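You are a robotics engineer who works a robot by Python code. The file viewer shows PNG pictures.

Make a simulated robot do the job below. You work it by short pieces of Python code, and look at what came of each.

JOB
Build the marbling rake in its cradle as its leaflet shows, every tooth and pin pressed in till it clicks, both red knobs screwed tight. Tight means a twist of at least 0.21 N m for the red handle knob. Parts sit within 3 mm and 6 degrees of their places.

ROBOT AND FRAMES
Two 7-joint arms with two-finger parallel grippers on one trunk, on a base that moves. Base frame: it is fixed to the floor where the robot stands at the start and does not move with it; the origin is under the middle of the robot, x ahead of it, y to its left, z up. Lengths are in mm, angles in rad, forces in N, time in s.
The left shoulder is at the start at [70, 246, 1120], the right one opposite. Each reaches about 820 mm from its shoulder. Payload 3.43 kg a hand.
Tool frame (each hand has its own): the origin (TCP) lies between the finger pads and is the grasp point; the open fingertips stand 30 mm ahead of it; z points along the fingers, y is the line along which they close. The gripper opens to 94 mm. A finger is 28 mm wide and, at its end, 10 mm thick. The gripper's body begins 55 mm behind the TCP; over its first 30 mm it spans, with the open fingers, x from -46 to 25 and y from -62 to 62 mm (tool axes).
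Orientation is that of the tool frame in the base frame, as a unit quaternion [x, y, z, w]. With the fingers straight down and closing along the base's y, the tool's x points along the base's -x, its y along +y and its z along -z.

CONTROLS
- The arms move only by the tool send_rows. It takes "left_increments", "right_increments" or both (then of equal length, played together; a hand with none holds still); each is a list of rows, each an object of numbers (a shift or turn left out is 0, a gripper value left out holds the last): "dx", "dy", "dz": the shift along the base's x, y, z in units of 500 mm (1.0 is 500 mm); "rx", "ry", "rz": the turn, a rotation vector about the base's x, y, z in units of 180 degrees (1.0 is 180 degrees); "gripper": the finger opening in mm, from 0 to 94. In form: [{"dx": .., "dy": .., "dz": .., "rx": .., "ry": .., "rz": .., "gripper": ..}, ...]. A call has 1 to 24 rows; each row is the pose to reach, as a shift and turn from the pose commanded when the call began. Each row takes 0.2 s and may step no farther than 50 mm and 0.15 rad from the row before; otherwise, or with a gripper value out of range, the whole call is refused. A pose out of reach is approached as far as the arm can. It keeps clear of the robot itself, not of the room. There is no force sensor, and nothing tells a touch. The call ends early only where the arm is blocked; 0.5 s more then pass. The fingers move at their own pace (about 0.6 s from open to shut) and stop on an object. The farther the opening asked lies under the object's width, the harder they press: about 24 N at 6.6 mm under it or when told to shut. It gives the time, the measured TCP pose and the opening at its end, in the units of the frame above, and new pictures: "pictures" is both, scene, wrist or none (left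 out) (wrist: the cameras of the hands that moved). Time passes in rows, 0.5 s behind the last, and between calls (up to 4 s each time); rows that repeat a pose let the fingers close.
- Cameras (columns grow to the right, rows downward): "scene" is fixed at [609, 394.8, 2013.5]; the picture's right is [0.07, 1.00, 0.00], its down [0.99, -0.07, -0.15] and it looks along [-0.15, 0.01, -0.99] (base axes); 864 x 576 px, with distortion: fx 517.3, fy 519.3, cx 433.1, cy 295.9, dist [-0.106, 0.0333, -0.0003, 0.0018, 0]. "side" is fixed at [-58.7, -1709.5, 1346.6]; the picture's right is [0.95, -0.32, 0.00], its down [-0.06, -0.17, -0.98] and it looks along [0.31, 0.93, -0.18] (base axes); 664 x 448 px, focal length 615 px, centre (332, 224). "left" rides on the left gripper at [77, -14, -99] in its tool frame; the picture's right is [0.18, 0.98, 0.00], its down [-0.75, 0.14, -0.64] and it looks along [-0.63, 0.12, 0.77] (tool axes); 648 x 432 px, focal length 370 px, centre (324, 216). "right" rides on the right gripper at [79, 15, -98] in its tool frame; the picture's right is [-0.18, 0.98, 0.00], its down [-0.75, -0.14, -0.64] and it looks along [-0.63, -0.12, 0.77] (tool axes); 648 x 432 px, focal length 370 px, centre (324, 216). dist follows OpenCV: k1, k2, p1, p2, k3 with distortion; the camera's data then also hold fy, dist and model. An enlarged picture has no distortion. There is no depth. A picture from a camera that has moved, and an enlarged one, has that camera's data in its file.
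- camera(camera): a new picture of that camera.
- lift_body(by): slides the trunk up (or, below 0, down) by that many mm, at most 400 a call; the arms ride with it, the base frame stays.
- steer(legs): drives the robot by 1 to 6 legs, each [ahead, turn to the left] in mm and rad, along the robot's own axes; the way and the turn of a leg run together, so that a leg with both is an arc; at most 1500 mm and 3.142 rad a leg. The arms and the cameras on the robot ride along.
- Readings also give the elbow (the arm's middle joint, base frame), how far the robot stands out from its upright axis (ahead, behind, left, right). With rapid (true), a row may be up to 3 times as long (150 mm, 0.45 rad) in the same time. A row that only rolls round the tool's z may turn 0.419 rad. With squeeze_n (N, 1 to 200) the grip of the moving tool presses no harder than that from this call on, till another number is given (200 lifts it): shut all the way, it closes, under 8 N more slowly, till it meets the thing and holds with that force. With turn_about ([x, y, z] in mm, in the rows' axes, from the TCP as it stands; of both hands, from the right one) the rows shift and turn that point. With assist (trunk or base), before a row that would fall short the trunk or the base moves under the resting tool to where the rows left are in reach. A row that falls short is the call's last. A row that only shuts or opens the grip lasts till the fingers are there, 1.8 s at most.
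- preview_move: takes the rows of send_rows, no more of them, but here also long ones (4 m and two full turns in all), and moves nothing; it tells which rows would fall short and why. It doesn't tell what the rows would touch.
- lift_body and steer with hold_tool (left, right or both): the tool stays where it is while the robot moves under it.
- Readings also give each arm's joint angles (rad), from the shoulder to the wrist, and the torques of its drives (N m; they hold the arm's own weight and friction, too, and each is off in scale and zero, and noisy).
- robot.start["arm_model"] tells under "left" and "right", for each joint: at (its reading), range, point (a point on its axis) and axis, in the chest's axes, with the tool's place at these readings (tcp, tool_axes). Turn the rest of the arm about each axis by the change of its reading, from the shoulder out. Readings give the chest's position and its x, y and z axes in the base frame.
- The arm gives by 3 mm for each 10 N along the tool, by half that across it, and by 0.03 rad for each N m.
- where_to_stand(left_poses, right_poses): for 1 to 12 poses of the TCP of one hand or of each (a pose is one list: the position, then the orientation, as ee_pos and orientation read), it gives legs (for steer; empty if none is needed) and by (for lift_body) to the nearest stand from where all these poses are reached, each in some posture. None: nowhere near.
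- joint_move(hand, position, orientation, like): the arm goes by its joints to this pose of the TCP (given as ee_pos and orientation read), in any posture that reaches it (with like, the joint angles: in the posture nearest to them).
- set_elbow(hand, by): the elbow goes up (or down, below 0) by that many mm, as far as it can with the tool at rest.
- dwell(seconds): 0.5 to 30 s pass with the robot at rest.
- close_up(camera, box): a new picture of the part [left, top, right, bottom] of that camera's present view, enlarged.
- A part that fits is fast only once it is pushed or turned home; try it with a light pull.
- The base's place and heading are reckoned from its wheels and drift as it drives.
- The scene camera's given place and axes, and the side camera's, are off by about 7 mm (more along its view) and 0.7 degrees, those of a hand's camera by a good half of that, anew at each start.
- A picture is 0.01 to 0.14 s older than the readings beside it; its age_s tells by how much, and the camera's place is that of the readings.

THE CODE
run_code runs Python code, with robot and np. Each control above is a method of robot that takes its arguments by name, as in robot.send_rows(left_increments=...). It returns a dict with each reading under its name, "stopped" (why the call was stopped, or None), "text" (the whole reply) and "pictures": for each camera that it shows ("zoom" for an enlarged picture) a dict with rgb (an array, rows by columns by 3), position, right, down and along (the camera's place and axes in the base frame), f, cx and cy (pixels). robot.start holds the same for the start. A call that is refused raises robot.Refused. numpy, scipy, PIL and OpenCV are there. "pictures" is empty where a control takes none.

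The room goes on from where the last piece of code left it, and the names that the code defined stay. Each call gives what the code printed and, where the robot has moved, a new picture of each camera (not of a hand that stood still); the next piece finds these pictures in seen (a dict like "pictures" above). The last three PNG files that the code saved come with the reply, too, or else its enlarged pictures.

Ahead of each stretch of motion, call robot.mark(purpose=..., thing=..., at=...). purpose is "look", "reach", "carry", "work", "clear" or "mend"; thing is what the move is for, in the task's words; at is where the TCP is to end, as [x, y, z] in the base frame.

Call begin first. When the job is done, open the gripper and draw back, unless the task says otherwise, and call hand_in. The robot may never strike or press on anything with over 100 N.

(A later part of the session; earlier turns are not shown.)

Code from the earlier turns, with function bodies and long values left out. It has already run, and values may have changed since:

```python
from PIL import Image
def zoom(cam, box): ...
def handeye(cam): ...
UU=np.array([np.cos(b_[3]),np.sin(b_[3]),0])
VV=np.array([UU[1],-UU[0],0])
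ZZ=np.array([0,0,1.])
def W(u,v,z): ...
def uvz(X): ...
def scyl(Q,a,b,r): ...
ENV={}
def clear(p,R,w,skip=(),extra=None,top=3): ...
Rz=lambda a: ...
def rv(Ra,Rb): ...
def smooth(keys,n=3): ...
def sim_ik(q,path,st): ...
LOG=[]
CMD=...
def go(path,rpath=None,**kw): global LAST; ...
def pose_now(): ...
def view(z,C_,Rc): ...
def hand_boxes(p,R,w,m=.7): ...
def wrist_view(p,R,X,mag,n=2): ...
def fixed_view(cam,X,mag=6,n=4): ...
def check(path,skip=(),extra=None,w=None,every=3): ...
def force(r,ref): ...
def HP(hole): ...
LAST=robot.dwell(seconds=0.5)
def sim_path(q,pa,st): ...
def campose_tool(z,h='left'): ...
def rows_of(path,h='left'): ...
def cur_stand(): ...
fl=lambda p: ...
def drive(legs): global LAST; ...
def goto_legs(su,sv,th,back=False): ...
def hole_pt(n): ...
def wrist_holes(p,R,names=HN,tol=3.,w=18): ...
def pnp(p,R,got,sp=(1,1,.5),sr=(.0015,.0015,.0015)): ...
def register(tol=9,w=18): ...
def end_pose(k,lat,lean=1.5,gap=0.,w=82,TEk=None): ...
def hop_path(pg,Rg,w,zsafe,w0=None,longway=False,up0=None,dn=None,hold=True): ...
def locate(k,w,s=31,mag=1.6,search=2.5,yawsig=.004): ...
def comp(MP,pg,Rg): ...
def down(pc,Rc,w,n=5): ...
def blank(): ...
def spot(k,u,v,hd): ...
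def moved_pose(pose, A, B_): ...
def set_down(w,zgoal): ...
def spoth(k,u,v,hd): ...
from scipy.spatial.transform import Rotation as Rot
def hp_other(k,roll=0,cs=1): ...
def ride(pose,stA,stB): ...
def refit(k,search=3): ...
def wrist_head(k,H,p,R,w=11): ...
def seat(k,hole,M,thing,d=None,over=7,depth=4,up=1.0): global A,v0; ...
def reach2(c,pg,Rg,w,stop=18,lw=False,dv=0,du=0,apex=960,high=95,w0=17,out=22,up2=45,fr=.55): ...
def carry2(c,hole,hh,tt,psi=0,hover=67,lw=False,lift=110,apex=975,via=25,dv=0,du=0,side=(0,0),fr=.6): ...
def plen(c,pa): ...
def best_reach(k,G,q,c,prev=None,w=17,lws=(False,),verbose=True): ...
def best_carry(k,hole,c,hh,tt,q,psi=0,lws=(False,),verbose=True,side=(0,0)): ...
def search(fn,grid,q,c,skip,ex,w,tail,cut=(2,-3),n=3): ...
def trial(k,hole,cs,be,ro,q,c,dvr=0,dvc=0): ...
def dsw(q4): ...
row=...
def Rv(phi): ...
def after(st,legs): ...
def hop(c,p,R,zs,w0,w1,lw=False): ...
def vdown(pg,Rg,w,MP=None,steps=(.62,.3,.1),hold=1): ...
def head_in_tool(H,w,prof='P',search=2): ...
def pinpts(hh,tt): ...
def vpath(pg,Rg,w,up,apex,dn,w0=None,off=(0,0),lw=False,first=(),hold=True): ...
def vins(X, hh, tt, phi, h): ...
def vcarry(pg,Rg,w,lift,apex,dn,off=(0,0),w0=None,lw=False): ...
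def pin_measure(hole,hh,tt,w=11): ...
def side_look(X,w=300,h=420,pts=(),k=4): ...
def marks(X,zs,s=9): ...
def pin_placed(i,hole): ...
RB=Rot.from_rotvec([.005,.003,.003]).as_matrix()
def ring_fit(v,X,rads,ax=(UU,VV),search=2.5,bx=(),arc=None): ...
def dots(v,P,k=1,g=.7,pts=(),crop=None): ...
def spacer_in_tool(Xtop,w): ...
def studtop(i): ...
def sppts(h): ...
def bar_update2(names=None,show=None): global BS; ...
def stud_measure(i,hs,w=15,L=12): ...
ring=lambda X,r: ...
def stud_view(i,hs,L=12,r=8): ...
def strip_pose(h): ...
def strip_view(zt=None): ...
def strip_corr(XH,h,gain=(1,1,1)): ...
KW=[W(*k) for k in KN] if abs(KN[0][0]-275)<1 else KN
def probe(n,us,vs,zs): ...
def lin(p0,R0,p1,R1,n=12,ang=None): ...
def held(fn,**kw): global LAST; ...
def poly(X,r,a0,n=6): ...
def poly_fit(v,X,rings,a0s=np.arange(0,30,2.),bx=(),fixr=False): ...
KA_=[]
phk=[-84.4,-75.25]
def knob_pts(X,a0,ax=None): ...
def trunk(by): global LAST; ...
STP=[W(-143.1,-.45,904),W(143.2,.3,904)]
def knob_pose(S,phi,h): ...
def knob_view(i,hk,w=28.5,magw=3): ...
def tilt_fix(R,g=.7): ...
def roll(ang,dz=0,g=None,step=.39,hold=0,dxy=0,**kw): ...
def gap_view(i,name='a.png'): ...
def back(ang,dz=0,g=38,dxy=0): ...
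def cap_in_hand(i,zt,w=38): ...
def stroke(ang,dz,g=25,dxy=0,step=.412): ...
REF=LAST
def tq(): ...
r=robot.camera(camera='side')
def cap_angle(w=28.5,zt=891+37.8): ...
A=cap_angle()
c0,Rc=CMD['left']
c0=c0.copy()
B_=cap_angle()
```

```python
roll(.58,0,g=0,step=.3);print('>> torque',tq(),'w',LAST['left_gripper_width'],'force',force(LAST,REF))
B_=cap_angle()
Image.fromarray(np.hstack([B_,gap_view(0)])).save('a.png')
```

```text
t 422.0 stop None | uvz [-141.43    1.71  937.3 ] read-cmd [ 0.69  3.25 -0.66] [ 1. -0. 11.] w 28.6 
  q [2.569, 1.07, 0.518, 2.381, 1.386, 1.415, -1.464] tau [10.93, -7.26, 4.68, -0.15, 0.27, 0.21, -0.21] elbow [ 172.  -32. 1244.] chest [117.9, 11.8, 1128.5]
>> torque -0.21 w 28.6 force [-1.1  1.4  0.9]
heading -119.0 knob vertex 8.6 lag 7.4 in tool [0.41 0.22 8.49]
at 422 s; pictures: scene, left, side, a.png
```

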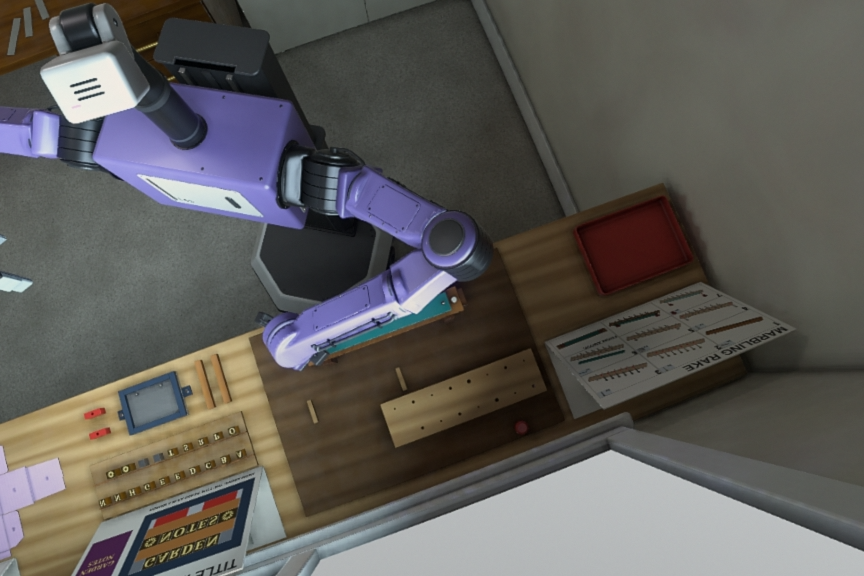

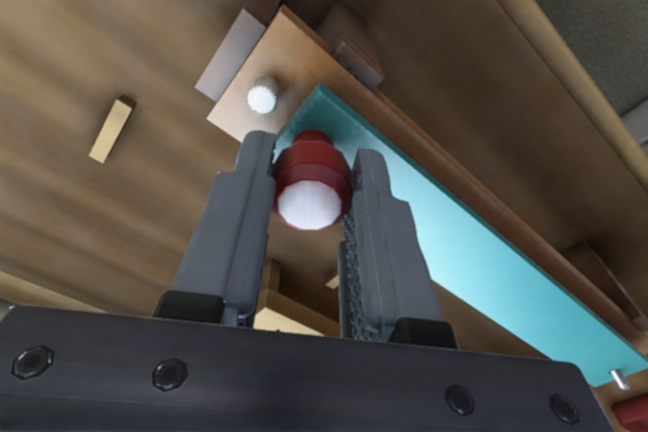

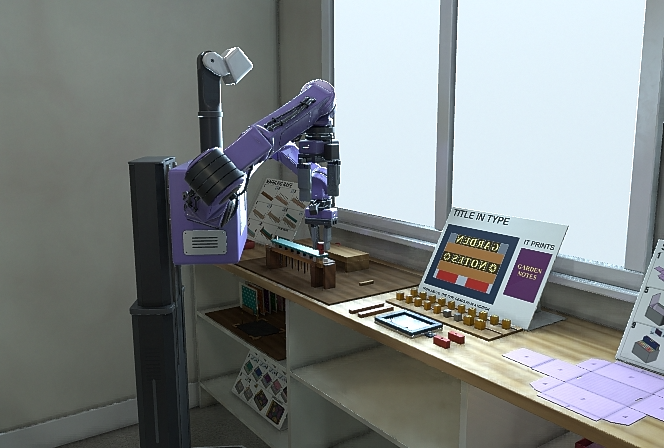

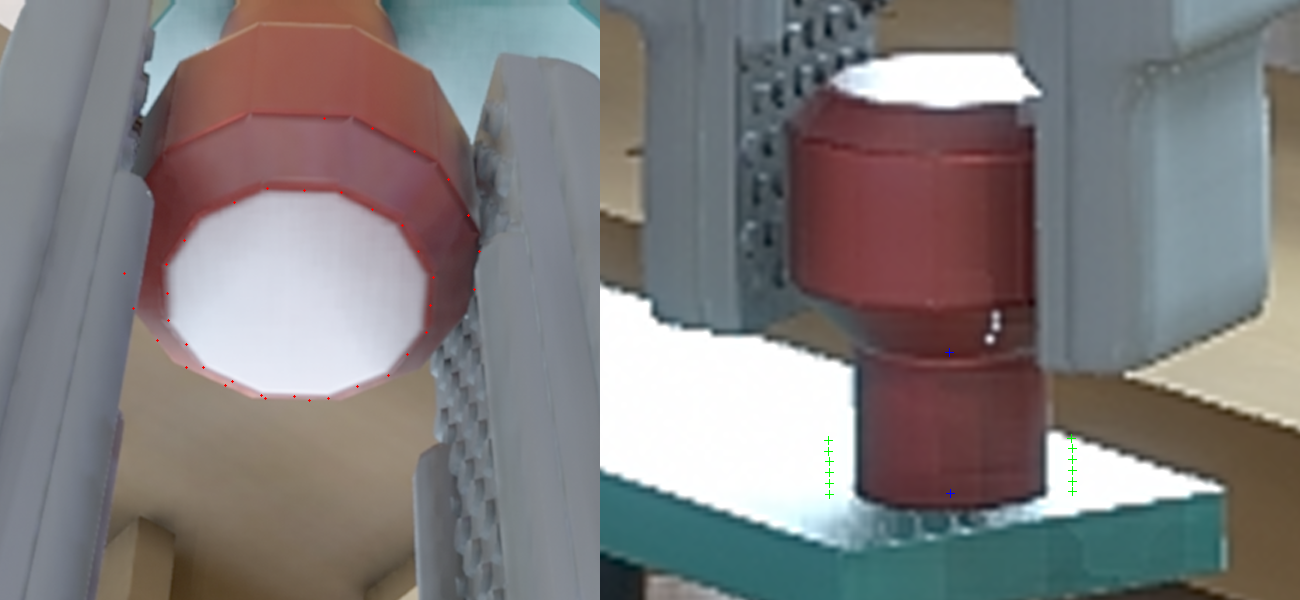

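```python
for k in ('knob0','knobstem0'): ENV.pop(k,None)
ENV['knobR']=lambda Q:scyl(Q,[-143,0,891],[-143,0,929],15)
c0,Rc=CMD['left'];c0=c0.copy();phc=np.degrees(np.arctan2(Rc[:,0]@VV,Rc[:,0]@UU))%360;print(phc)
Rk=Rv(phk[1]);OFF=6;pgk=KW[1]+Rk[:,0]*OFF;pgk[2]=835.5
print([clear(pgk+ZZ*z,Rk,38,skip=('knob1','knobstem1','mat','table'),top=3) for z in (70,50,30,10,0)])
def roll_path(keys,Ra,ang,step=42,astep=.40):
    # keys: (position, share of the roll, opening); the turn is purely about the tool's z
    K=smooth([list(k[0])+[k[1],0,k[2]] for k in keys]);D=[K[0]]
    for a,b in zip(K[:-1],K[1:]):
        n=int(max(np.linalg.norm(b[:3]-a[:3])/2,abs((b[3]-a[3])*ang)/.02,1))+1;D+=[a+(b-a)*j/n for j in range(1,n+1)]
    D=np.array(D);dd=np.diff(D,axis=0);c=np.maximum(np.linalg.norm(dd[:,:3],axis=1)/step,np.abs(dd[:,3]*ang)/astep)+1e-9;S=np.concatenate([[0],np.cumsum(c)]);n=4
    while True:
        w=np.ones(n);w[0]=.5;w[-1]=.2;w[-2]=.45;w[-3]=.75
        if w.sum()>=S[-1]: break
        n+=1
    s=np.cumsum(w)/w.sum()*S[-1];E=np.array([np.interp(s,S,D[:,j]) for j in range(6)]).T
    return [(e[:3],Ra@Rz(ang*e[3]),e[5]) for e in E]
ph1=pgk+ZZ*70+Rk[:,0]*2
pre=[(c0,Rc,40),(c0+ZZ*12,Rc,40)]
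keys=[(c0+ZZ*12,0,40),(c0+ZZ*42+VV*3,.08,40),(W(-60,90,990),.35,40),(W(120,240,965),.78,39),(ph1+ZZ*14-VV*14-UU*14,.98,38),(ph1,1,38)]
pa=pre+roll_path(keys,Rc,np.radians(phk[1]-phc));pa.append(pa[-1])
s=check(pa)
```

```text
241.6378260347168
[[(13.7, 'glass'), (21.4, 'sill'), (22.2, 'frame')], [(13.7, 'glass'), (13.9, 'frame'), (21.2, 'sill')], [(7.8, 'frame'), (13.7, 'glass'), (21.2, 'sill')], [(7.5, 'sill'), (7.8, 'frame'), (13.7, 'glass')], [(7.5, 'sill'), (7.8, 'frame'), (13.7, 'glass')]]
20 rows; clear: knobR:4 knobR:4 knobR:4 knobR:11 knobR:21 knobR:28 knobR:50 teal:75 teal:92 rack:107 rack:103 rack:99 rack:93 rack:85 sill:66 sill:46 glass:30 glass:20 glass:16 glass:16
  sim err 0.0 min margin [0.35 0.91 1.75 0.13 1.45 0.71 0.58] end [2.03 1.3  0.75 0.87 1.41 1.64 2.42] [ 198.28  -18.71 1152.13]
   left hand would fall short: row 17, 18, 19, 20 (row 17: joint 7 at its end (1 is at the shoulder); short by 5.0 mm and 0.89 rad; another posture of the arm reaches the last pose; with assist the robot looks for a place from which the rows are in reach)
at 422 s; pictures: scene, side
```

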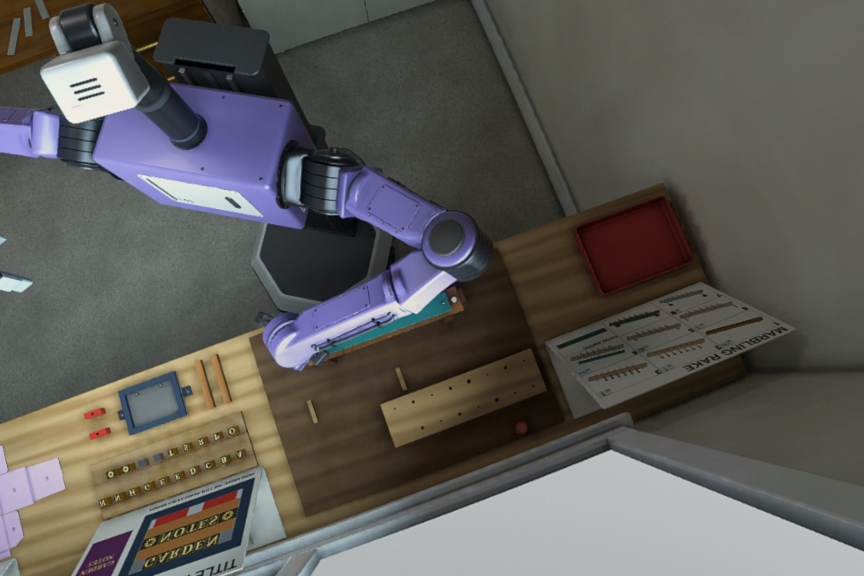

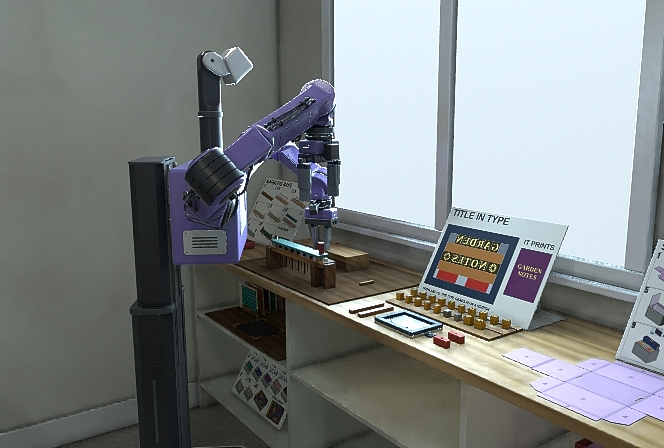

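```python
rows=rows_of(pa)
Q=sim_ik(LAST['left_joint angles'],pa,cur_stand())
for r_,q_,x in zip(rows,Q,pa): print({k:round(v,3) for k,v in r_.items()},uvz(x[0]).round(),q_[0].round(2))
for name,fr in (('late roll',[0,.05,.2,.55,.95,1]),('early roll',[0,.2,.55,.9,1,1])):
    k2=[(k[0],f,k[2]) for k,f in zip(keys,fr)];p2=pre+roll_path(k2,Rc,np.radians(phk[1]-phc));print(name,len(p2),robot.preview_move(left_increments=rows_of(p2[:24]))['text'][:200])
```

```text
{'dx': 0.0, 'dy': 0.0, 'dz': 0.0, 'rx': 0.0, 'ry': 0.0, 'rz': 0.0, 'gripper': 40.0} [-144.    0.  938.] [ 2.55  1.08  0.54  2.38  1.38  1.44 -1.47]
{'dx': 0.0, 'dy': 0.0, 'dz': 0.024, 'rx': 0.0, 'ry': 0.0, 'rz': 0.0, 'gripper': 40.0} [-144.    0.  950.] [ 2.57  1.1   0.57  2.38  1.38  1.49 -1.5 ]
{'dx': 0.002, 'dy': 0.001, 'dz': 0.05, 'rx': 0.0, 'ry': 0.0, 'rz': 0.06, 'gripper': 40.0} [-144.    1.  963.] [ 2.57  1.12  0.62  2.38  1.38  1.55 -1.35]
{'dx': 0.019, 'dy': 0.027, 'dz': 0.079, 'rx': 0.0, 'ry': 0.0, 'rz': 0.18, 'gripper': 40.0} [-134.   13.  977.] [ 2.6   1.19  0.63  2.35  1.34  1.66 -1.06]
{'dx': 0.046, 'dy': 0.074, 'dz': 0.09, 'rx': 0.0, 'ry': 0.0, 'rz': 0.301, 'gripper': 40.0} [-116.   33.  983.] [ 2.61  1.29  0.63  2.32  1.26  1.77 -0.81]
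{'dx': 0.075, 'dy': 0.127, 'dz': 0.096, 'rx': 0.0, 'ry': 0.0, 'rz': 0.421, 'gripper': 39.997} [-94.  54. 986.] [ 2.62  1.39  0.64  2.27  1.16  1.88 -0.58]
{'dx': 0.105, 'dy': 0.185, 'dz': 0.097, 'rx': 0.0, 'ry': 0.0, 'rz': 0.541, 'gripper': 39.952} [-71.  77. 986.] [ 2.6   1.48  0.67  2.22  1.06  1.98 -0.35]
{'dx': 0.134, 'dy': 0.246, 'dz': 0.095, 'rx': 0.0, 'ry': 0.0, 'rz': 0.662, 'gripper': 39.867} [-46. 100. 985.] [ 2.57  1.55  0.71  2.15  0.96  2.07 -0.12]
{'dx': 0.163, 'dy': 0.31, 'dz': 0.091, 'rx': 0.0, 'ry': 0.0, 'rz': 0.782, 'gripper': 39.754} [-19. 123. 983.] [2.54 1.61 0.75 2.08 0.89 2.12 0.11]
{'dx': 0.193, 'dy': 0.377, 'dz': 0.085, 'rx': 0.0, 'ry': 0.0, 'rz': 0.902, 'gripper': 39.617} [  8. 147. 980.] [2.5  1.64 0.79 1.99 0.84 2.15 0.36]
{'dx': 0.222, 'dy': 0.445, 'dz': 0.077, 'rx': 0.0, 'ry': 0.001, 'rz': 1.023, 'gripper': 39.463} [ 37. 171. 977.] [2.48 1.65 0.81 1.89 0.81 2.15 0.63]
{'dx': 0.25, 'dy': 0.513, 'dz': 0.068, 'rx': 0.001, 'ry': 0.001, 'rz': 1.143, 'gripper': 39.293} [ 65. 194. 972.] [2.46 1.65 0.82 1.78 0.81 2.13 0.91]
{'dx': 0.278, 'dy': 0.581, 'dz': 0.056, 'rx': 0.001, 'ry': 0.001, 'rz': 1.263, 'gripper': 39.103} [ 94. 217. 966.] [2.44 1.63 0.81 1.65 0.83 2.08 1.2 ]
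{'dx': 0.305, 'dy': 0.649, 'dz': 0.041, 'rx': 0.001, 'ry': 0.001, 'rz': 1.384, 'gripper': 38.885} [122. 240. 958.] [2.42 1.59 0.79 1.52 0.88 2.01 1.51]
{'dx': 0.329, 'dy': 0.716, 'dz': 0.019, 'rx': 0.001, 'ry': 0.001, 'rz': 1.504, 'gripper': 38.62} [151. 261. 948.] [2.37 1.54 0.77 1.37 0.97 1.92 1.82]
{'dx': 0.352, 'dy': 0.783, 'dz': -0.011, 'rx': 0.001, 'ry': 0.001, 'rz': 1.624, 'gripper': 38.29} [180. 281. 932.] [2.29 1.47 0.74 1.2  1.11 1.8  2.13]
{'dx': 0.369, 'dy': 0.833, 'dz': -0.037, 'rx': -0.0, 'ry': -0.0, 'rz': -0.289, 'gripper': 38.063} [201. 297. 919.] [2.18 1.39 0.74 1.04 1.26 1.71 2.34]
{'dx': 0.382, 'dy': 0.861, 'dz': -0.056, 'rx': -0.0, 'ry': -0.0, 'rz': -0.251, 'gripper': 38.0} [213. 307. 910.] [2.09 1.33 0.74 0.93 1.36 1.66 2.41]
{'dx': 0.388, 'dy': 0.872, 'dz': -0.065, 'rx': -0.0, 'ry': -0.0, 'rz': -0.24, 'gripper': 38.0} [217. 312. 906.] [2.04 1.3  0.75 0.87 1.41 1.64 2.42]
{'dx': 0.388, 'dy': 0.872, 'dz': -0.065, 'rx': -0.0, 'ry': -0.0, 'rz': -0.24, 'gripper': 38.0} [217. 312. 906.] [2.03 1.3  0.75 0.87 1.41 1.64 2.42]
late roll 20 left hand would fall short: row 19, 20 (row 19: joint 7 at its end (1 is at the shoulder); short by 3.0 mm and 0.89 rad; another posture of the arm reaches the last pose; with assist the robot looks f
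early roll 21 left hand would fall short: row 18, 19, 20, 21 (row 18: joint 7 at its end (1 is at the shoulder); short by 5.0 mm and 0.785 rad; another posture of the arm reaches the last pose; with assist the robo
at 422 s; pictures: scene, side
```

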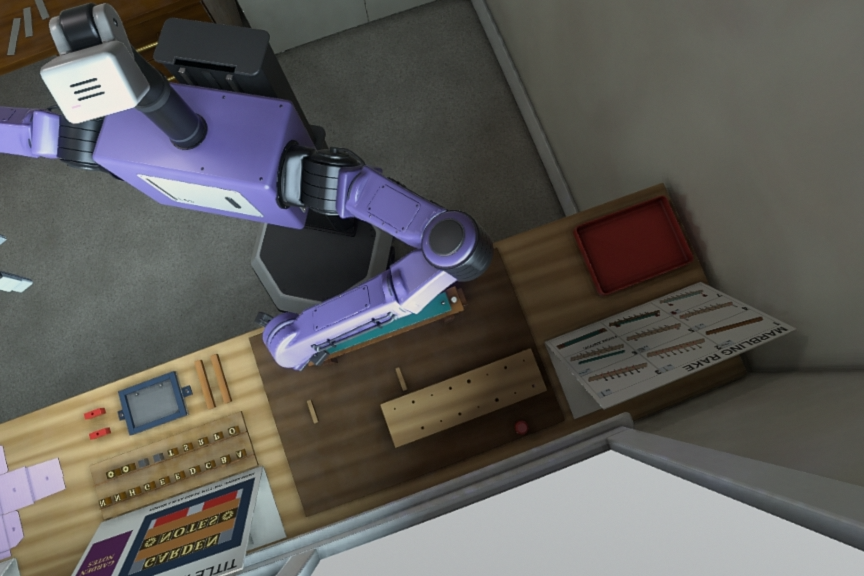

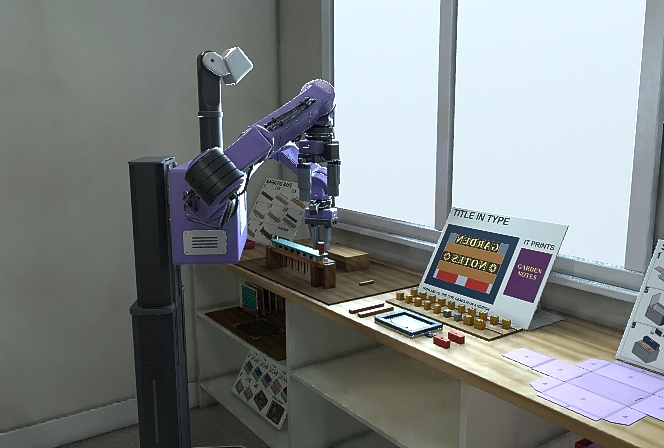

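```python
def _rows(path,h='left'):
    out=[];prev=np.zeros(3)
    for p,R,w in path:
        o=row(CMD[h][0],CMD[h][1],p,R,w);r=np.array([o['rx'],o['ry'],o['rz']]);n=np.linalg.norm(r)
        if n>.05:
            alt=r*(n-2)/n
            if np.linalg.norm(alt-prev)<np.linalg.norm(r-prev): r=alt
        o['rx'],o['ry'],o['rz']=map(float,r);prev=r;out.append(o)
    return out
s=check(pa);assert 'every row' in s
robot.mark(purpose='clear',thing='red knob on the right stud',at=fl(c0+ZZ*12))
go(pa[:1])
robot.mark(purpose='reach',thing='second red knob',at=fl(pgk))
try: go(pa[1:])
except robot.Refused as e: print('refused',e)
```

```text
20 rows; clear: knobR:4 knobR:4 knobR:4 knobR:11 knobR:21 knobR:28 knobR:50 teal:75 teal:92 rack:107 rack:103 rack:99 rack:93 rack:85 sill:66 sill:46 glass:30 glass:20 glass:16 glass:16
  sim err 0.0 min margin [0.35 0.91 1.75 0.13 1.45 0.71 0.58] end [2.03 1.3  0.75 0.87 1.41 1.64 2.42] [ 198.28  -18.71 1152.13]
   every row is in reach
t 422.5 stop None | uvz [-142.17    1.38  936.5 ] read-cmd [ 0.59  2.45 -1.46] [-0.  1.  2.] w 40.3 
  q [2.569, 1.068, 0.517, 2.382, 1.386, 1.415, -1.471] tau [11.17, -7.09, 5.32, -1.25, 0.05, -0.07, 0.03] elbow [ 172.  -32. 1244.] chest [117.2, 12.0, 1128.5]
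refused row 2 steps farther than a row can; nothing moved
at 423 s; pictures: scene, left, side
```

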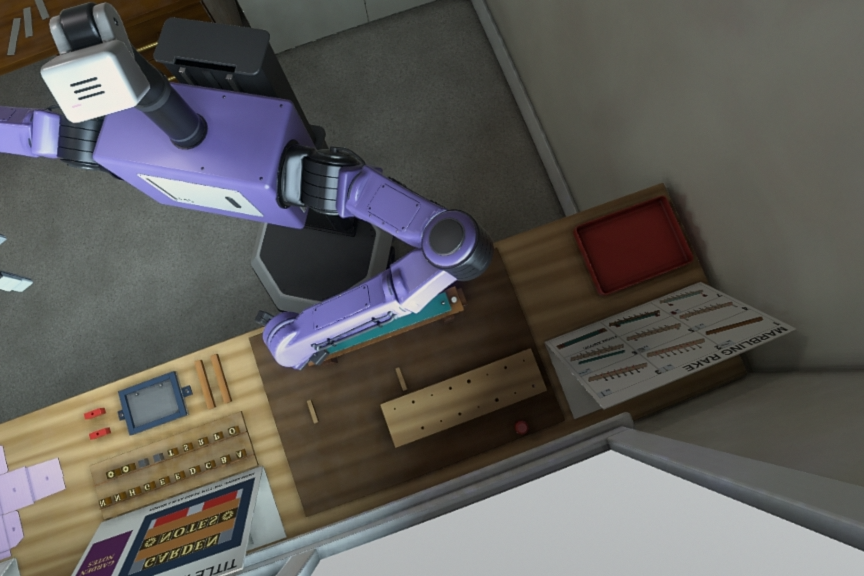

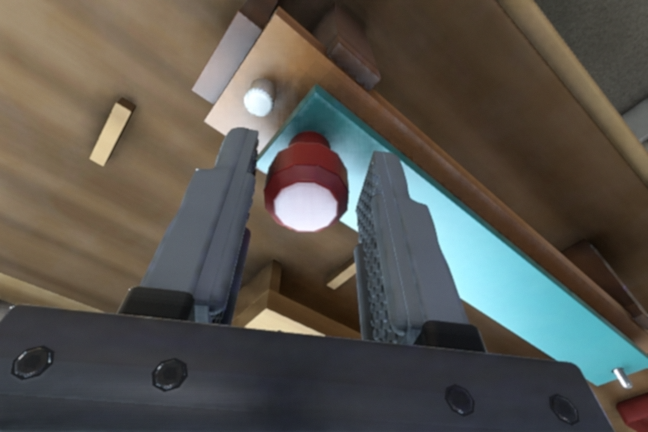

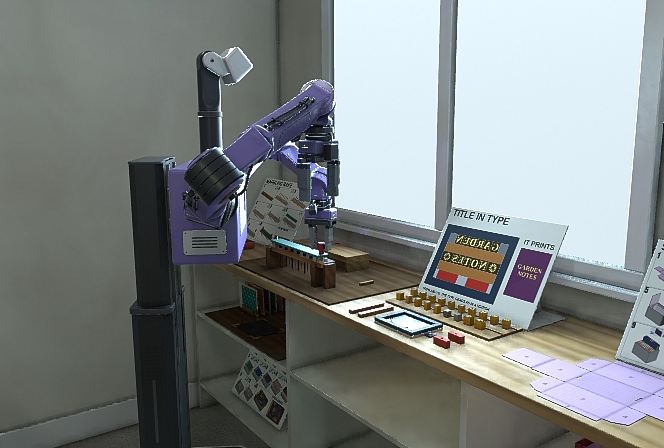

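```python
c0,Rc=CMD['left'];c0=c0.copy()
pre=[(c0+ZZ*12,Rc,40),(c0+ZZ*30,Rc@Rz(-.07),40)]
keys=[(c0+ZZ*30,0,40),(c0+ZZ*46+VV*6+UU*3,.04,40),(W(-60,90,990),.35,40),(W(120,240,965),.78,39),(ph1+ZZ*14-VV*14-UU*14,.97,38),(ph1,1,38)]
pa=pre+roll_path(keys,pre[-1][1],np.radians(phk[1]-phc)+.07,42,.146);pa.append(pa[-1])
# blend in the small tilt that makes the hand stand upright there
Rend=RB@Rk;dr=rv(pa[-1][1],Rend);print(dr*1000)
pa=[(x[0],Rot.from_rotvec(dr*min(1,i/(len(pa)-4))).as_matrix()@x[1],x[2]) for i,x in enumerate(pa)]
s=check(pa);assert 'every row' in s
go(pa)
p,R=pose_now();print(uvz(p),rv(Rk,R)*1000)
vw=wrist_view(p,R,KW[1],3.5,4)
X,a0,rr,P=poly_fit(vw,KW[1],[(10.8,0),(15,-3.9)],a0s=[KA_[1]-3,KA_[1]+3],bx=hand_boxes(p,R,38),fixr=True);print(uvz(X),a0,'in tool',R.T@(X-p))
A=dots(vw,P[::2],1.3,.5,(),(X-ZZ*8,560,648))
zB=view(zoom('left',[0,0,648,432]),p+R@handeye('left')[0],R@handeye('left')[1])
L=[W(u,357,z) for u in range(100,420,8) for z in (877,900)]+[W(u,370,z) for u in range(100,420,8) for z in (900,948)]
Image.fromarray(np.hstack([A,dots(zB,np.array(L),1.5,.6)])).save('a.png')
ims=[]
for i in (0,1):
    S=STP[i];vd=fixed_view('side',S);ims.append(dots(vd,None,5,.8,[(S,(0,0,255))]+marks(S,(-13,-21,-33),8),(S-ZZ*5,640,660)))
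Image.fromarray(np.hstack(ims)).save('b.png')
```

```text
[5.54 2.53 3.  ]
43 rows; clear: knobR:4 knobR:4 knobR:12 knobR:18 knobR:22 knobR:24 knobR:25 knobR:27 knobR:29 knobR:32 knobR:36 knobR:43 knobR:52 knobR:63 teal:73 teal:77 teal:83 teal:89 teal:98 teal:107 rack:108 rack:107 rack:106 rack:104 rack:102 rack:101 rack:99 rack:97 rack:94 rack:92 rack:89 rack:86 glass:80 glass:72 sill:63 sill:55 sill:48 glass:40 glass:31 glass:24 glass:18 glass:15 glass:15
  sim err 0.0 min margin [0.37 0.93 1.57 0.13 1.46 0.74 0.59] end [1.92 1.32 0.94 0.87 1.31 1.68 2.42] [ 200.37  -20.06 1143.92]
   every row is in reach
t 432.3 stop None | uvz [217.7  311.92 903.  ] read-cmd [ 0.11  0.51 -2.5 ] [ 3. -5.  4.] w 38.7 
  q [2.135, 1.258, 0.548, 0.867, 1.545, 1.578, 2.435] tau [12.88, -12.57, 4.91, -2.37, 0.03, -0.09, 0.08] elbow [ 196.  -19. 1164.] chest [117.5, 12.4, 1128.2]
[217.67 311.58 903.57] [ 9.04 -1.28  4.75]
[214.57 320.07 824.9 ] 27.90067382264395 in tool [-8.87 -1.59 78.67]
at 432 s; pictures: scene, left, side, a.png, b.png
```

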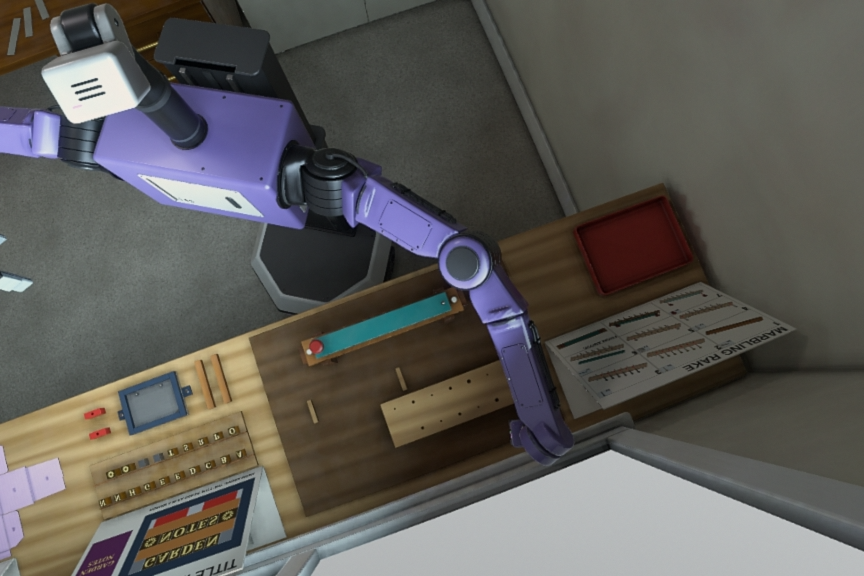

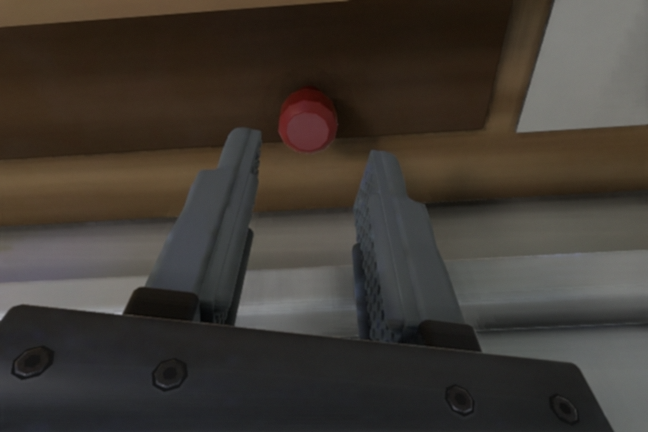

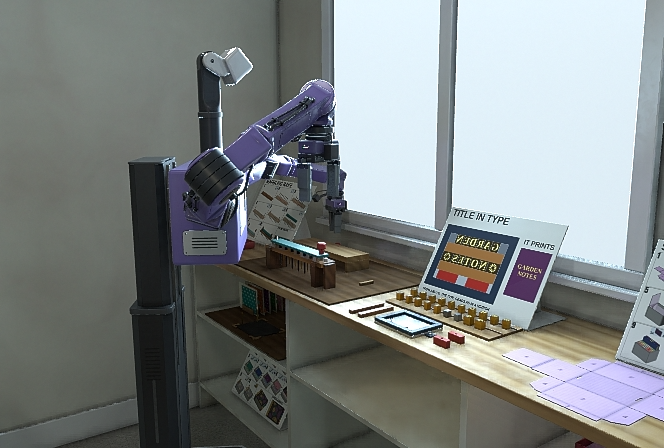

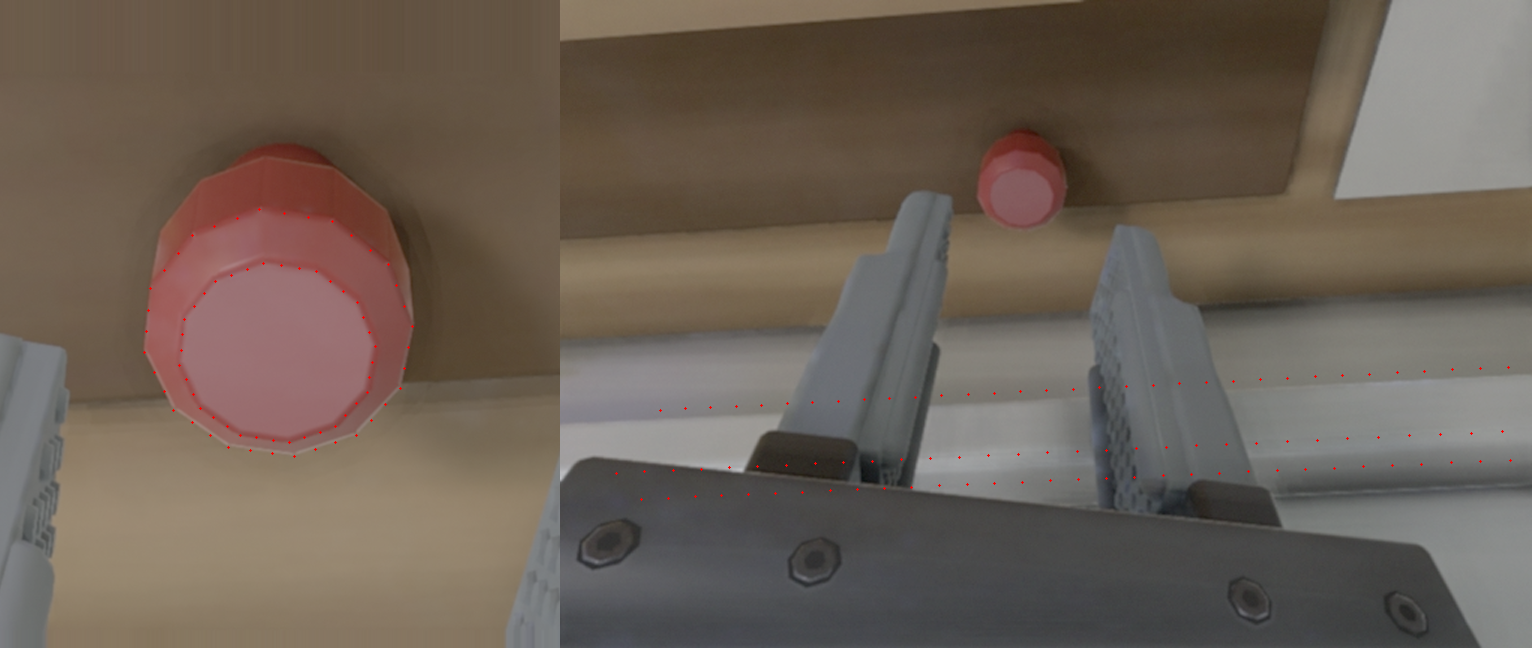

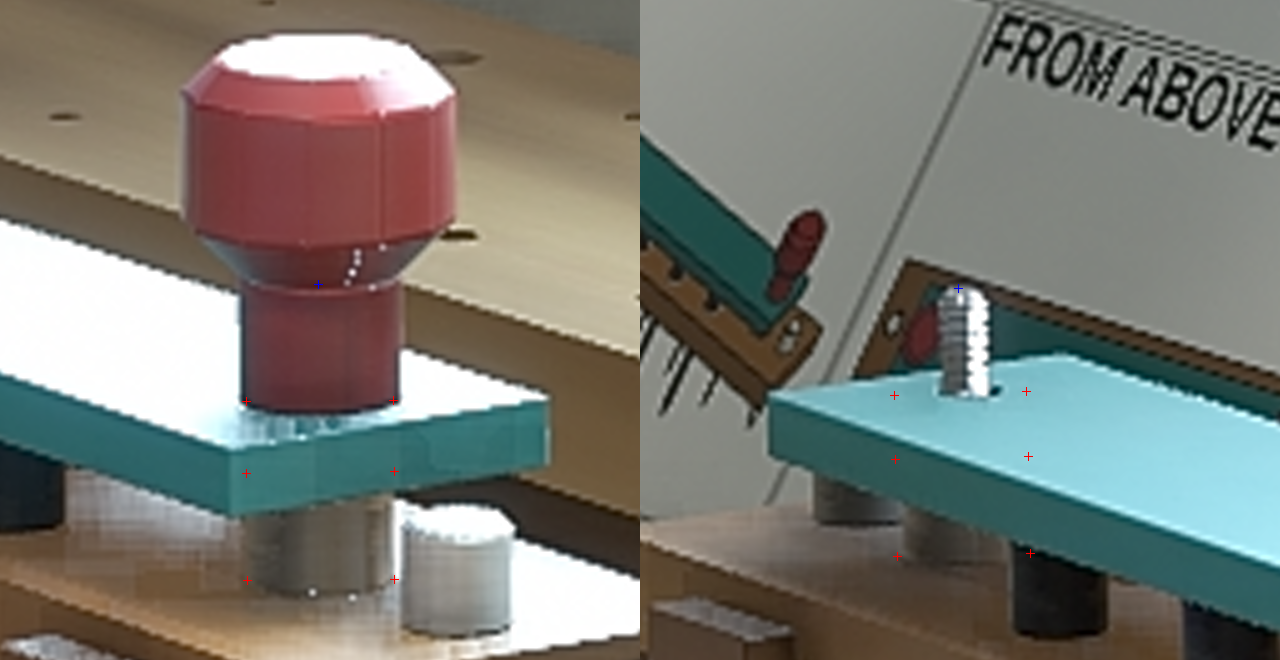

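```python
REF=LAST;KX=X.copy();phk[1]=-76.3;Rk=Rv(phk[1]);pg=X+Rk[:,0]*7;pg[2]=835.5
print(clear(pg,Rk,38,skip=('knob1','knobstem1','mat','table'),top=3))
c0,Rc=CMD['left'];c0=c0.copy();pc,Rcc=comp((p,R),pg,Rk);pc=pc*[.8,.8,1]+c0*[.2,.2,0];pc[2]=836.5;Rcc=Rot.from_rotvec(rv(Rc,Rcc)*.6).as_matrix()@Rc
go([(pc+ZZ*z,Rcc,38) for z in (54,34,17,6,1.5,0,0)])
p,R=pose_now();print(uvz(p),rv(Rk,R)*1000,'force',force(LAST,REF))
vw=wrist_view(p,R,KX,3,4)
X,a0,rr,P=poly_fit(vw,KX,[(10.9,0),(15,-4)],a0s=[a0-3,a0+3],bx=hand_boxes(p,R,38),fixr=True);print(uvz(X),a0,'in tool',R.T@(X-p))
Image.fromarray(dots(vw,knob_pts(X,a0),1.5,.5,(),(KX-ZZ*10,900,640))).save('a.png')
```

```text
[(8.2, 'frame'), (8.5, 'sill'), (13.9, 'glass')]
t 434.0 stop None | uvz [218.24 314.27 839.5 ] read-cmd [0.59 2.43 3.  ] [  3. -14.   7.] w 38.7 
  q [1.826, 1.197, 0.639, 0.756, 1.777, 1.398, 2.442] tau [9.24, -5.69, 2.36, -0.48, 0.27, 0.56, 0.01] elbow [ 175.   -3. 1135.] chest [114.8, 12.5, 1129.1]
[218.71 313.91 839.07] [ 3.04 -9.34 -0.52] force [0.6 4.8 8.2]
[215.58 319.67 824.9 ] 0.5225326945437203 in tool [-6.21 -1.71 14.23]
at 434 s; pictures: scene, left, side, a.png
```

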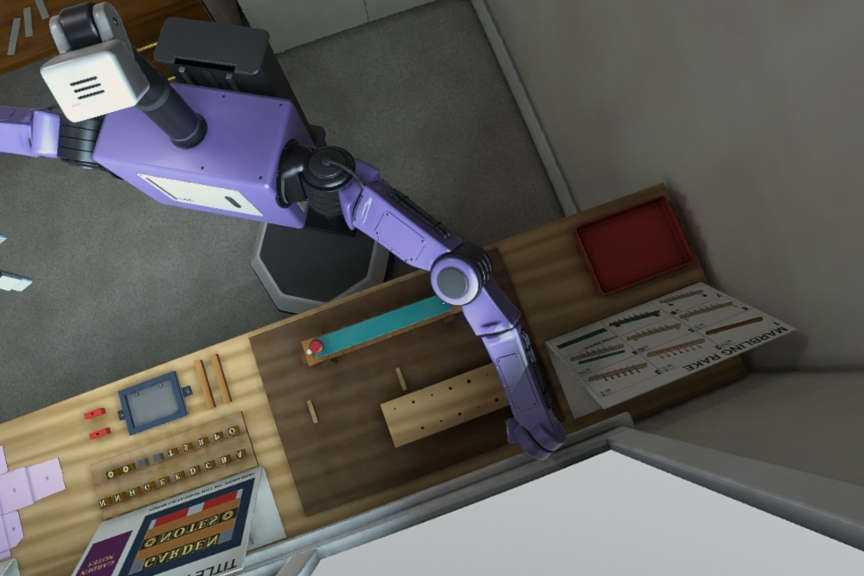

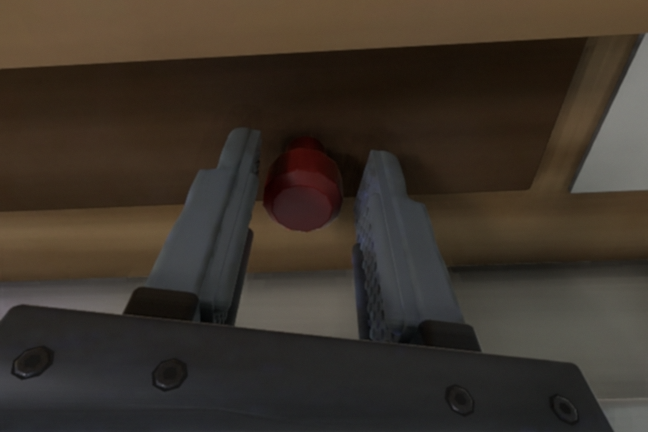

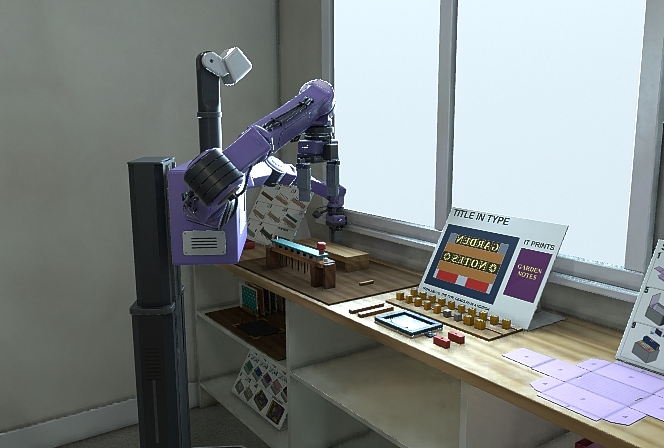

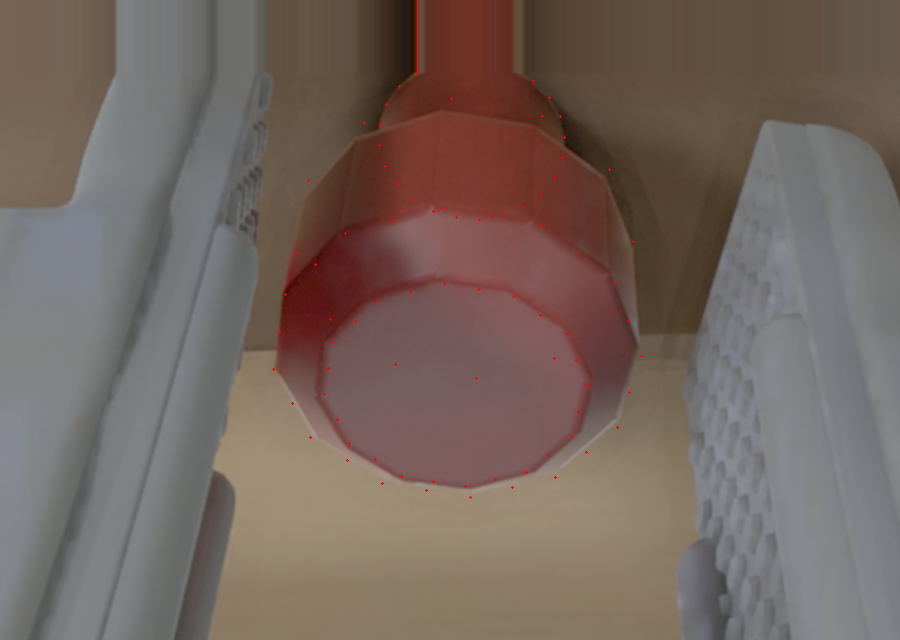

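```python
vd=fixed_view('side',p+ZZ*60,6,6)
L=np.array([W(u,357,z) for u in range(100,330,8) for z in (877,900)]+[W(u,370,948) for u in range(100,330,8)])
pts=[(p+R@np.array([x,y,z]),(0,255,0)) for x,y,z in ((-46,0,-61),(-46,0,-85),(-25,46,-55),(-25,-46,-55),(-14,19,30),(-14,-19,30))]
Image.fromarray(dots(vd,L,4,.55,pts,(p+ZZ*60,1100,1000))).save('a.png')
print(np.array(LAST['left_joint torques'])-np.array(REF['left_joint torques']))
```

```text
[-3.64  6.88 -2.55  1.89  0.24  0.65 -0.07]
at 434 s; pictures: a.png
```

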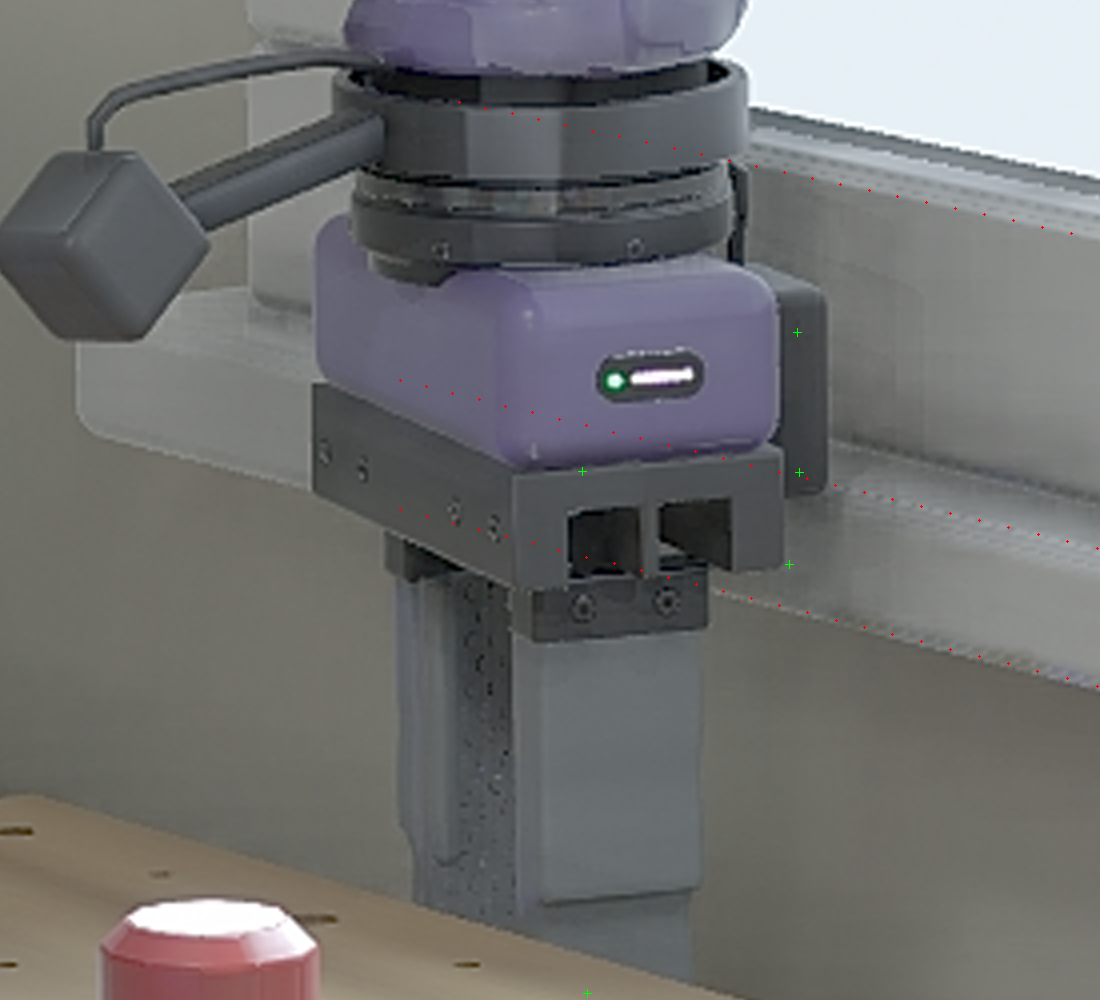

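```python
robot.mark(purpose='mend',thing='hand off the sill, second red knob',at=fl(CMD['left'][0]+ZZ*6.5))
c0,Rc=CMD['left'];c0=c0.copy()
go([(c0+ZZ*6.5,Rc,38)]*2)
p,R=pose_now();print(uvz(p),rv(Rk,R)*1000,'force',force(LAST,REF))
vw=wrist_view(p,R,KX,3,4)
X,a0,rr,P=poly_fit(vw,KX,[(10.9,0),(15,-4)],a0s=[26,29,32],bx=hand_boxes(p,R,38),fixr=True);print(uvz(X),a0,'in tool',R.T@(X-p))
A=dots(vw,P[::2],1.5,.5,(),(KX-ZZ*10,700,640))
vd=fixed_view('side',p+ZZ*60,6,6)
Image.fromarray(np.hstack([A,dots(vd,None,6,.55,(),(p+R@np.array([-46,0,-61]),700,640))])).save('a.png')
```

```text
t 434.8 stop None | uvz [218.34 314.62 840.8 ] read-cmd [ 0.89  2.63 -2.2 ] [ 2. -2.  5.] w 38.7 
  q [1.845, 1.199, 0.63, 0.766, 1.758, 1.417, 2.442] tau [14.12, -6.99, 3.42, -2.83, -0.1, 0.07, 0.09] elbow [ 177.   -5. 1138.] chest [116.7, 13.2, 1128.1]
[217.89 314.51 840.74] [ 2.49  2.95 -3.41] force [-1.6  3.4 -0.8]
[215.66 320.62 824.9 ] 28.35438916697287 in tool [-6.51 -0.74 15.82]
at 435 s; pictures: scene, side, a.png
```

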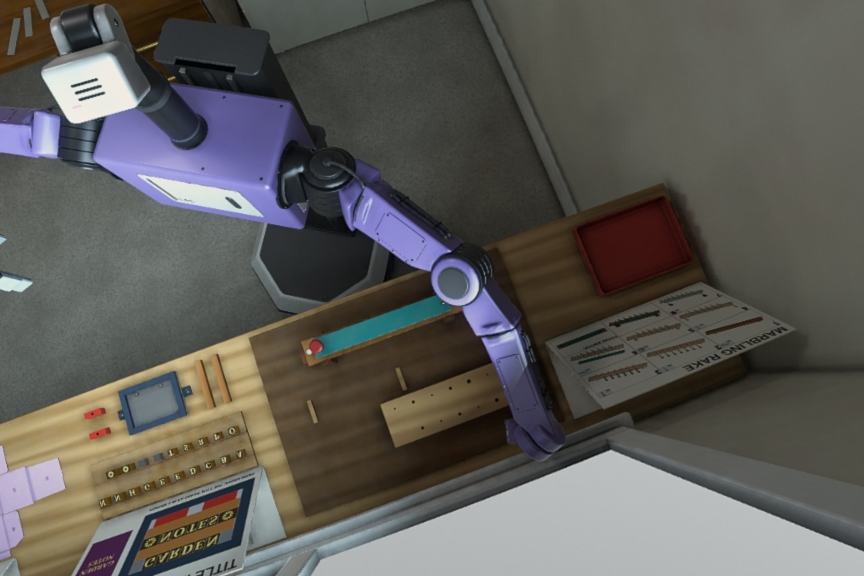

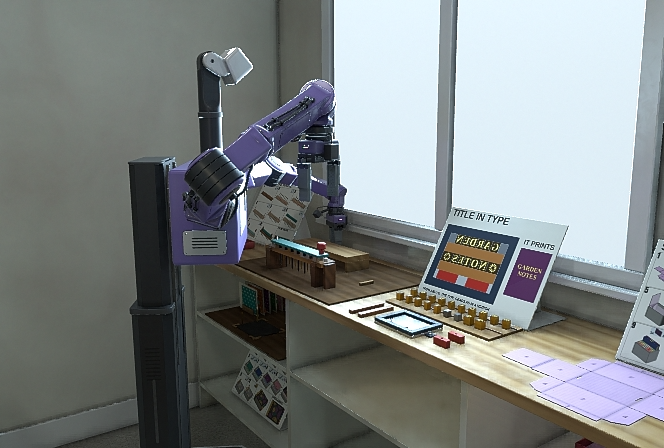

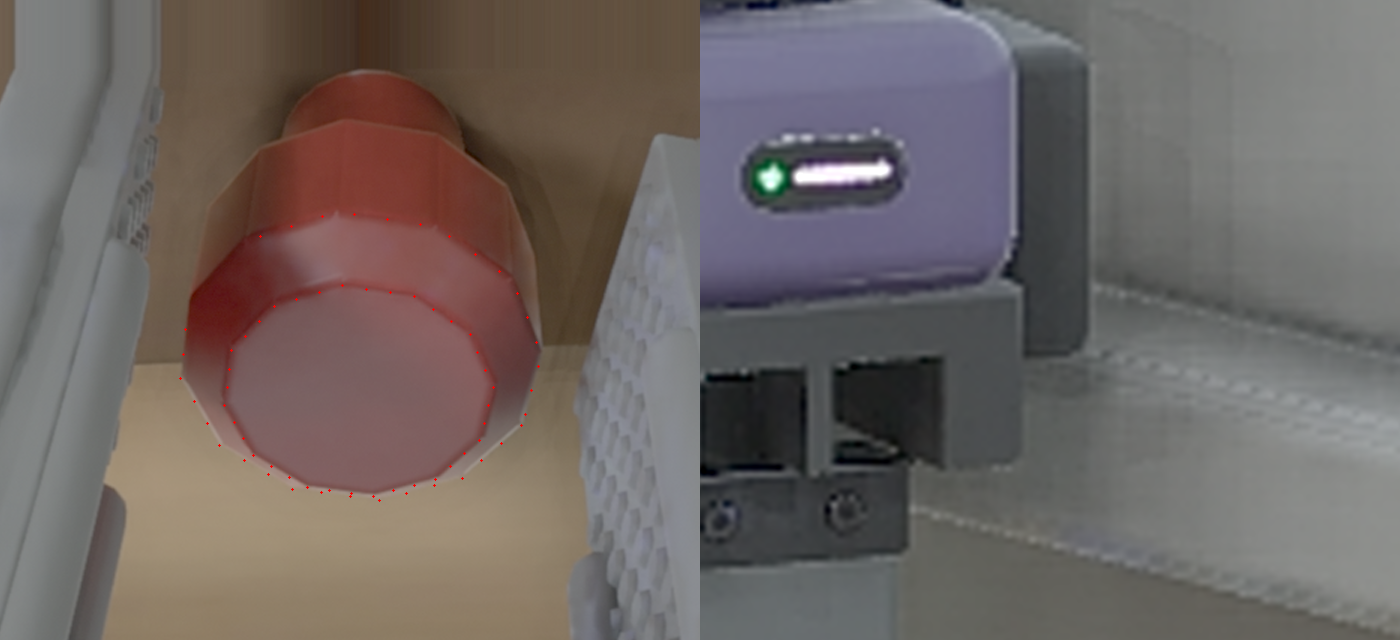

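```python
robot.mark(purpose='reach',thing='second red knob',at=fl(CMD['left'][0]))
c0,Rc=CMD['left'];go([(c0,Rc,21)])
p,R=pose_now()
vw=wrist_view(p,R,KX,3,4)
X,a0,rr,P=poly_fit(vw,KX+R[:,1]*.8,[(10.9,0),(15,-4)],a0s=[26,29,32],bx=hand_boxes(p,R,28.5),fixr=True);hk=R.T@(X-p);print(uvz(X),a0,'in tool',hk,'rot',rv(Rk,R)*1000,'force',force(LAST,REF))
Image.fromarray(dots(vw,knob_pts(X,a0),1.5,.5,(),(KX-ZZ*10,900,640))).save('a.png')
tk=R.T@(-ZZ);print(tk)
# plan: carry, base turn back, stud
st=cur_stand();q0=LAST['left_joint angles']
pv=W(175,120,985)
q1,err,mg,sc,ez=sim_path(q0,lin(p,R,p+ZZ*70,R,4)+lin(p+ZZ*70,R,pv,R),st);print('via',q1.round(2),round(err,1),mg.round(2),round(ez))
for a in (.25,.35,.45,.55):
    q=q1
    for s in np.linspace(0,1,6)[1:]:
        s2=after(st,[[0,a*s]]);q,err,mg,sc,ez=sim_path(q,[(pv,R,44)]*2,s2)
    S=STP[1]+ZZ*45
    qs,err,mg,sc,ez=sim_path(q,lin(pv,R,S,R),s2);print(a,'held',q.round(2),'stud',qs.round(2),round(err,1),mg.round(2),round(sc),sim_ik(qs,[(S,R)],s2)[0][2].round())
```

```text
t 435.6 stop None | uvz [218.76 314.64 840.4 ] read-cmd [ 0.79  3.03 -2.6 ] [2. 0. 5.] w 27.7 
  q [1.843, 1.199, 0.63, 0.766, 1.759, 1.417, 2.442] tau [13.15, -7.43, 3.9, -3.24, 0.1, -0.01, 0.03] elbow [ 177.   -5. 1138.] chest [116.9, 13.5, 1128.2]
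[216.47 321.16 824.9 ] 28.52187715501698 in tool [-6.94 -0.23 15.43] rot [ 2.39  4.26 -3.17] force [-1.4  2.5 -0.8]
[-0. -0.  1.]
via [2.14 2.04 1.33 1.96 0.46 2.48 2.4 ] 0.0 [0.36 0.53 1.24 0.56 1.16 0.38 0.48] 1064
0.25 held [2.27 1.56 0.99 1.82 0.89 2.09 2.74] stud [2.34 1.96 0.95 2.32 0.58 2.33 2.76] 0.0 [0.62 0.6  1.55 0.19 1.99 0.53 0.21] 199 [ 335. -260. 1052.]
0.35 held [2.2  1.34 0.99 1.74 1.08 1.93 2.82] stud [2.17 1.7  1.03 2.26 0.86 2.05 2.98] 0.0 [0.78 0.87 1.48 0.26 1.81 0.81 0.02] 199 [ 354. -258. 1109.]
0.45 held [2.11 1.14 1.03 1.64 1.2  1.83 2.85] stud [1.8  1.48 1.37 2.18 0.98 1.93 3.  ] 17.7 [0.87 1.08 1.19 0.34 1.69 0.93 0.  ] 185 [ 359. -256. 1134.]
0.55 held [2.04 0.94 1.06 1.53 1.29 1.77 2.84] stud [1.57 1.3  1.61 2.09 0.95 1.96 3.  ] 13.8 [0.93 1.27 0.96 0.42 1.6  0.9  0.  ] 170 [ 359. -256. 1124.]
at 436 s; pictures: scene, left, side, a.png
```

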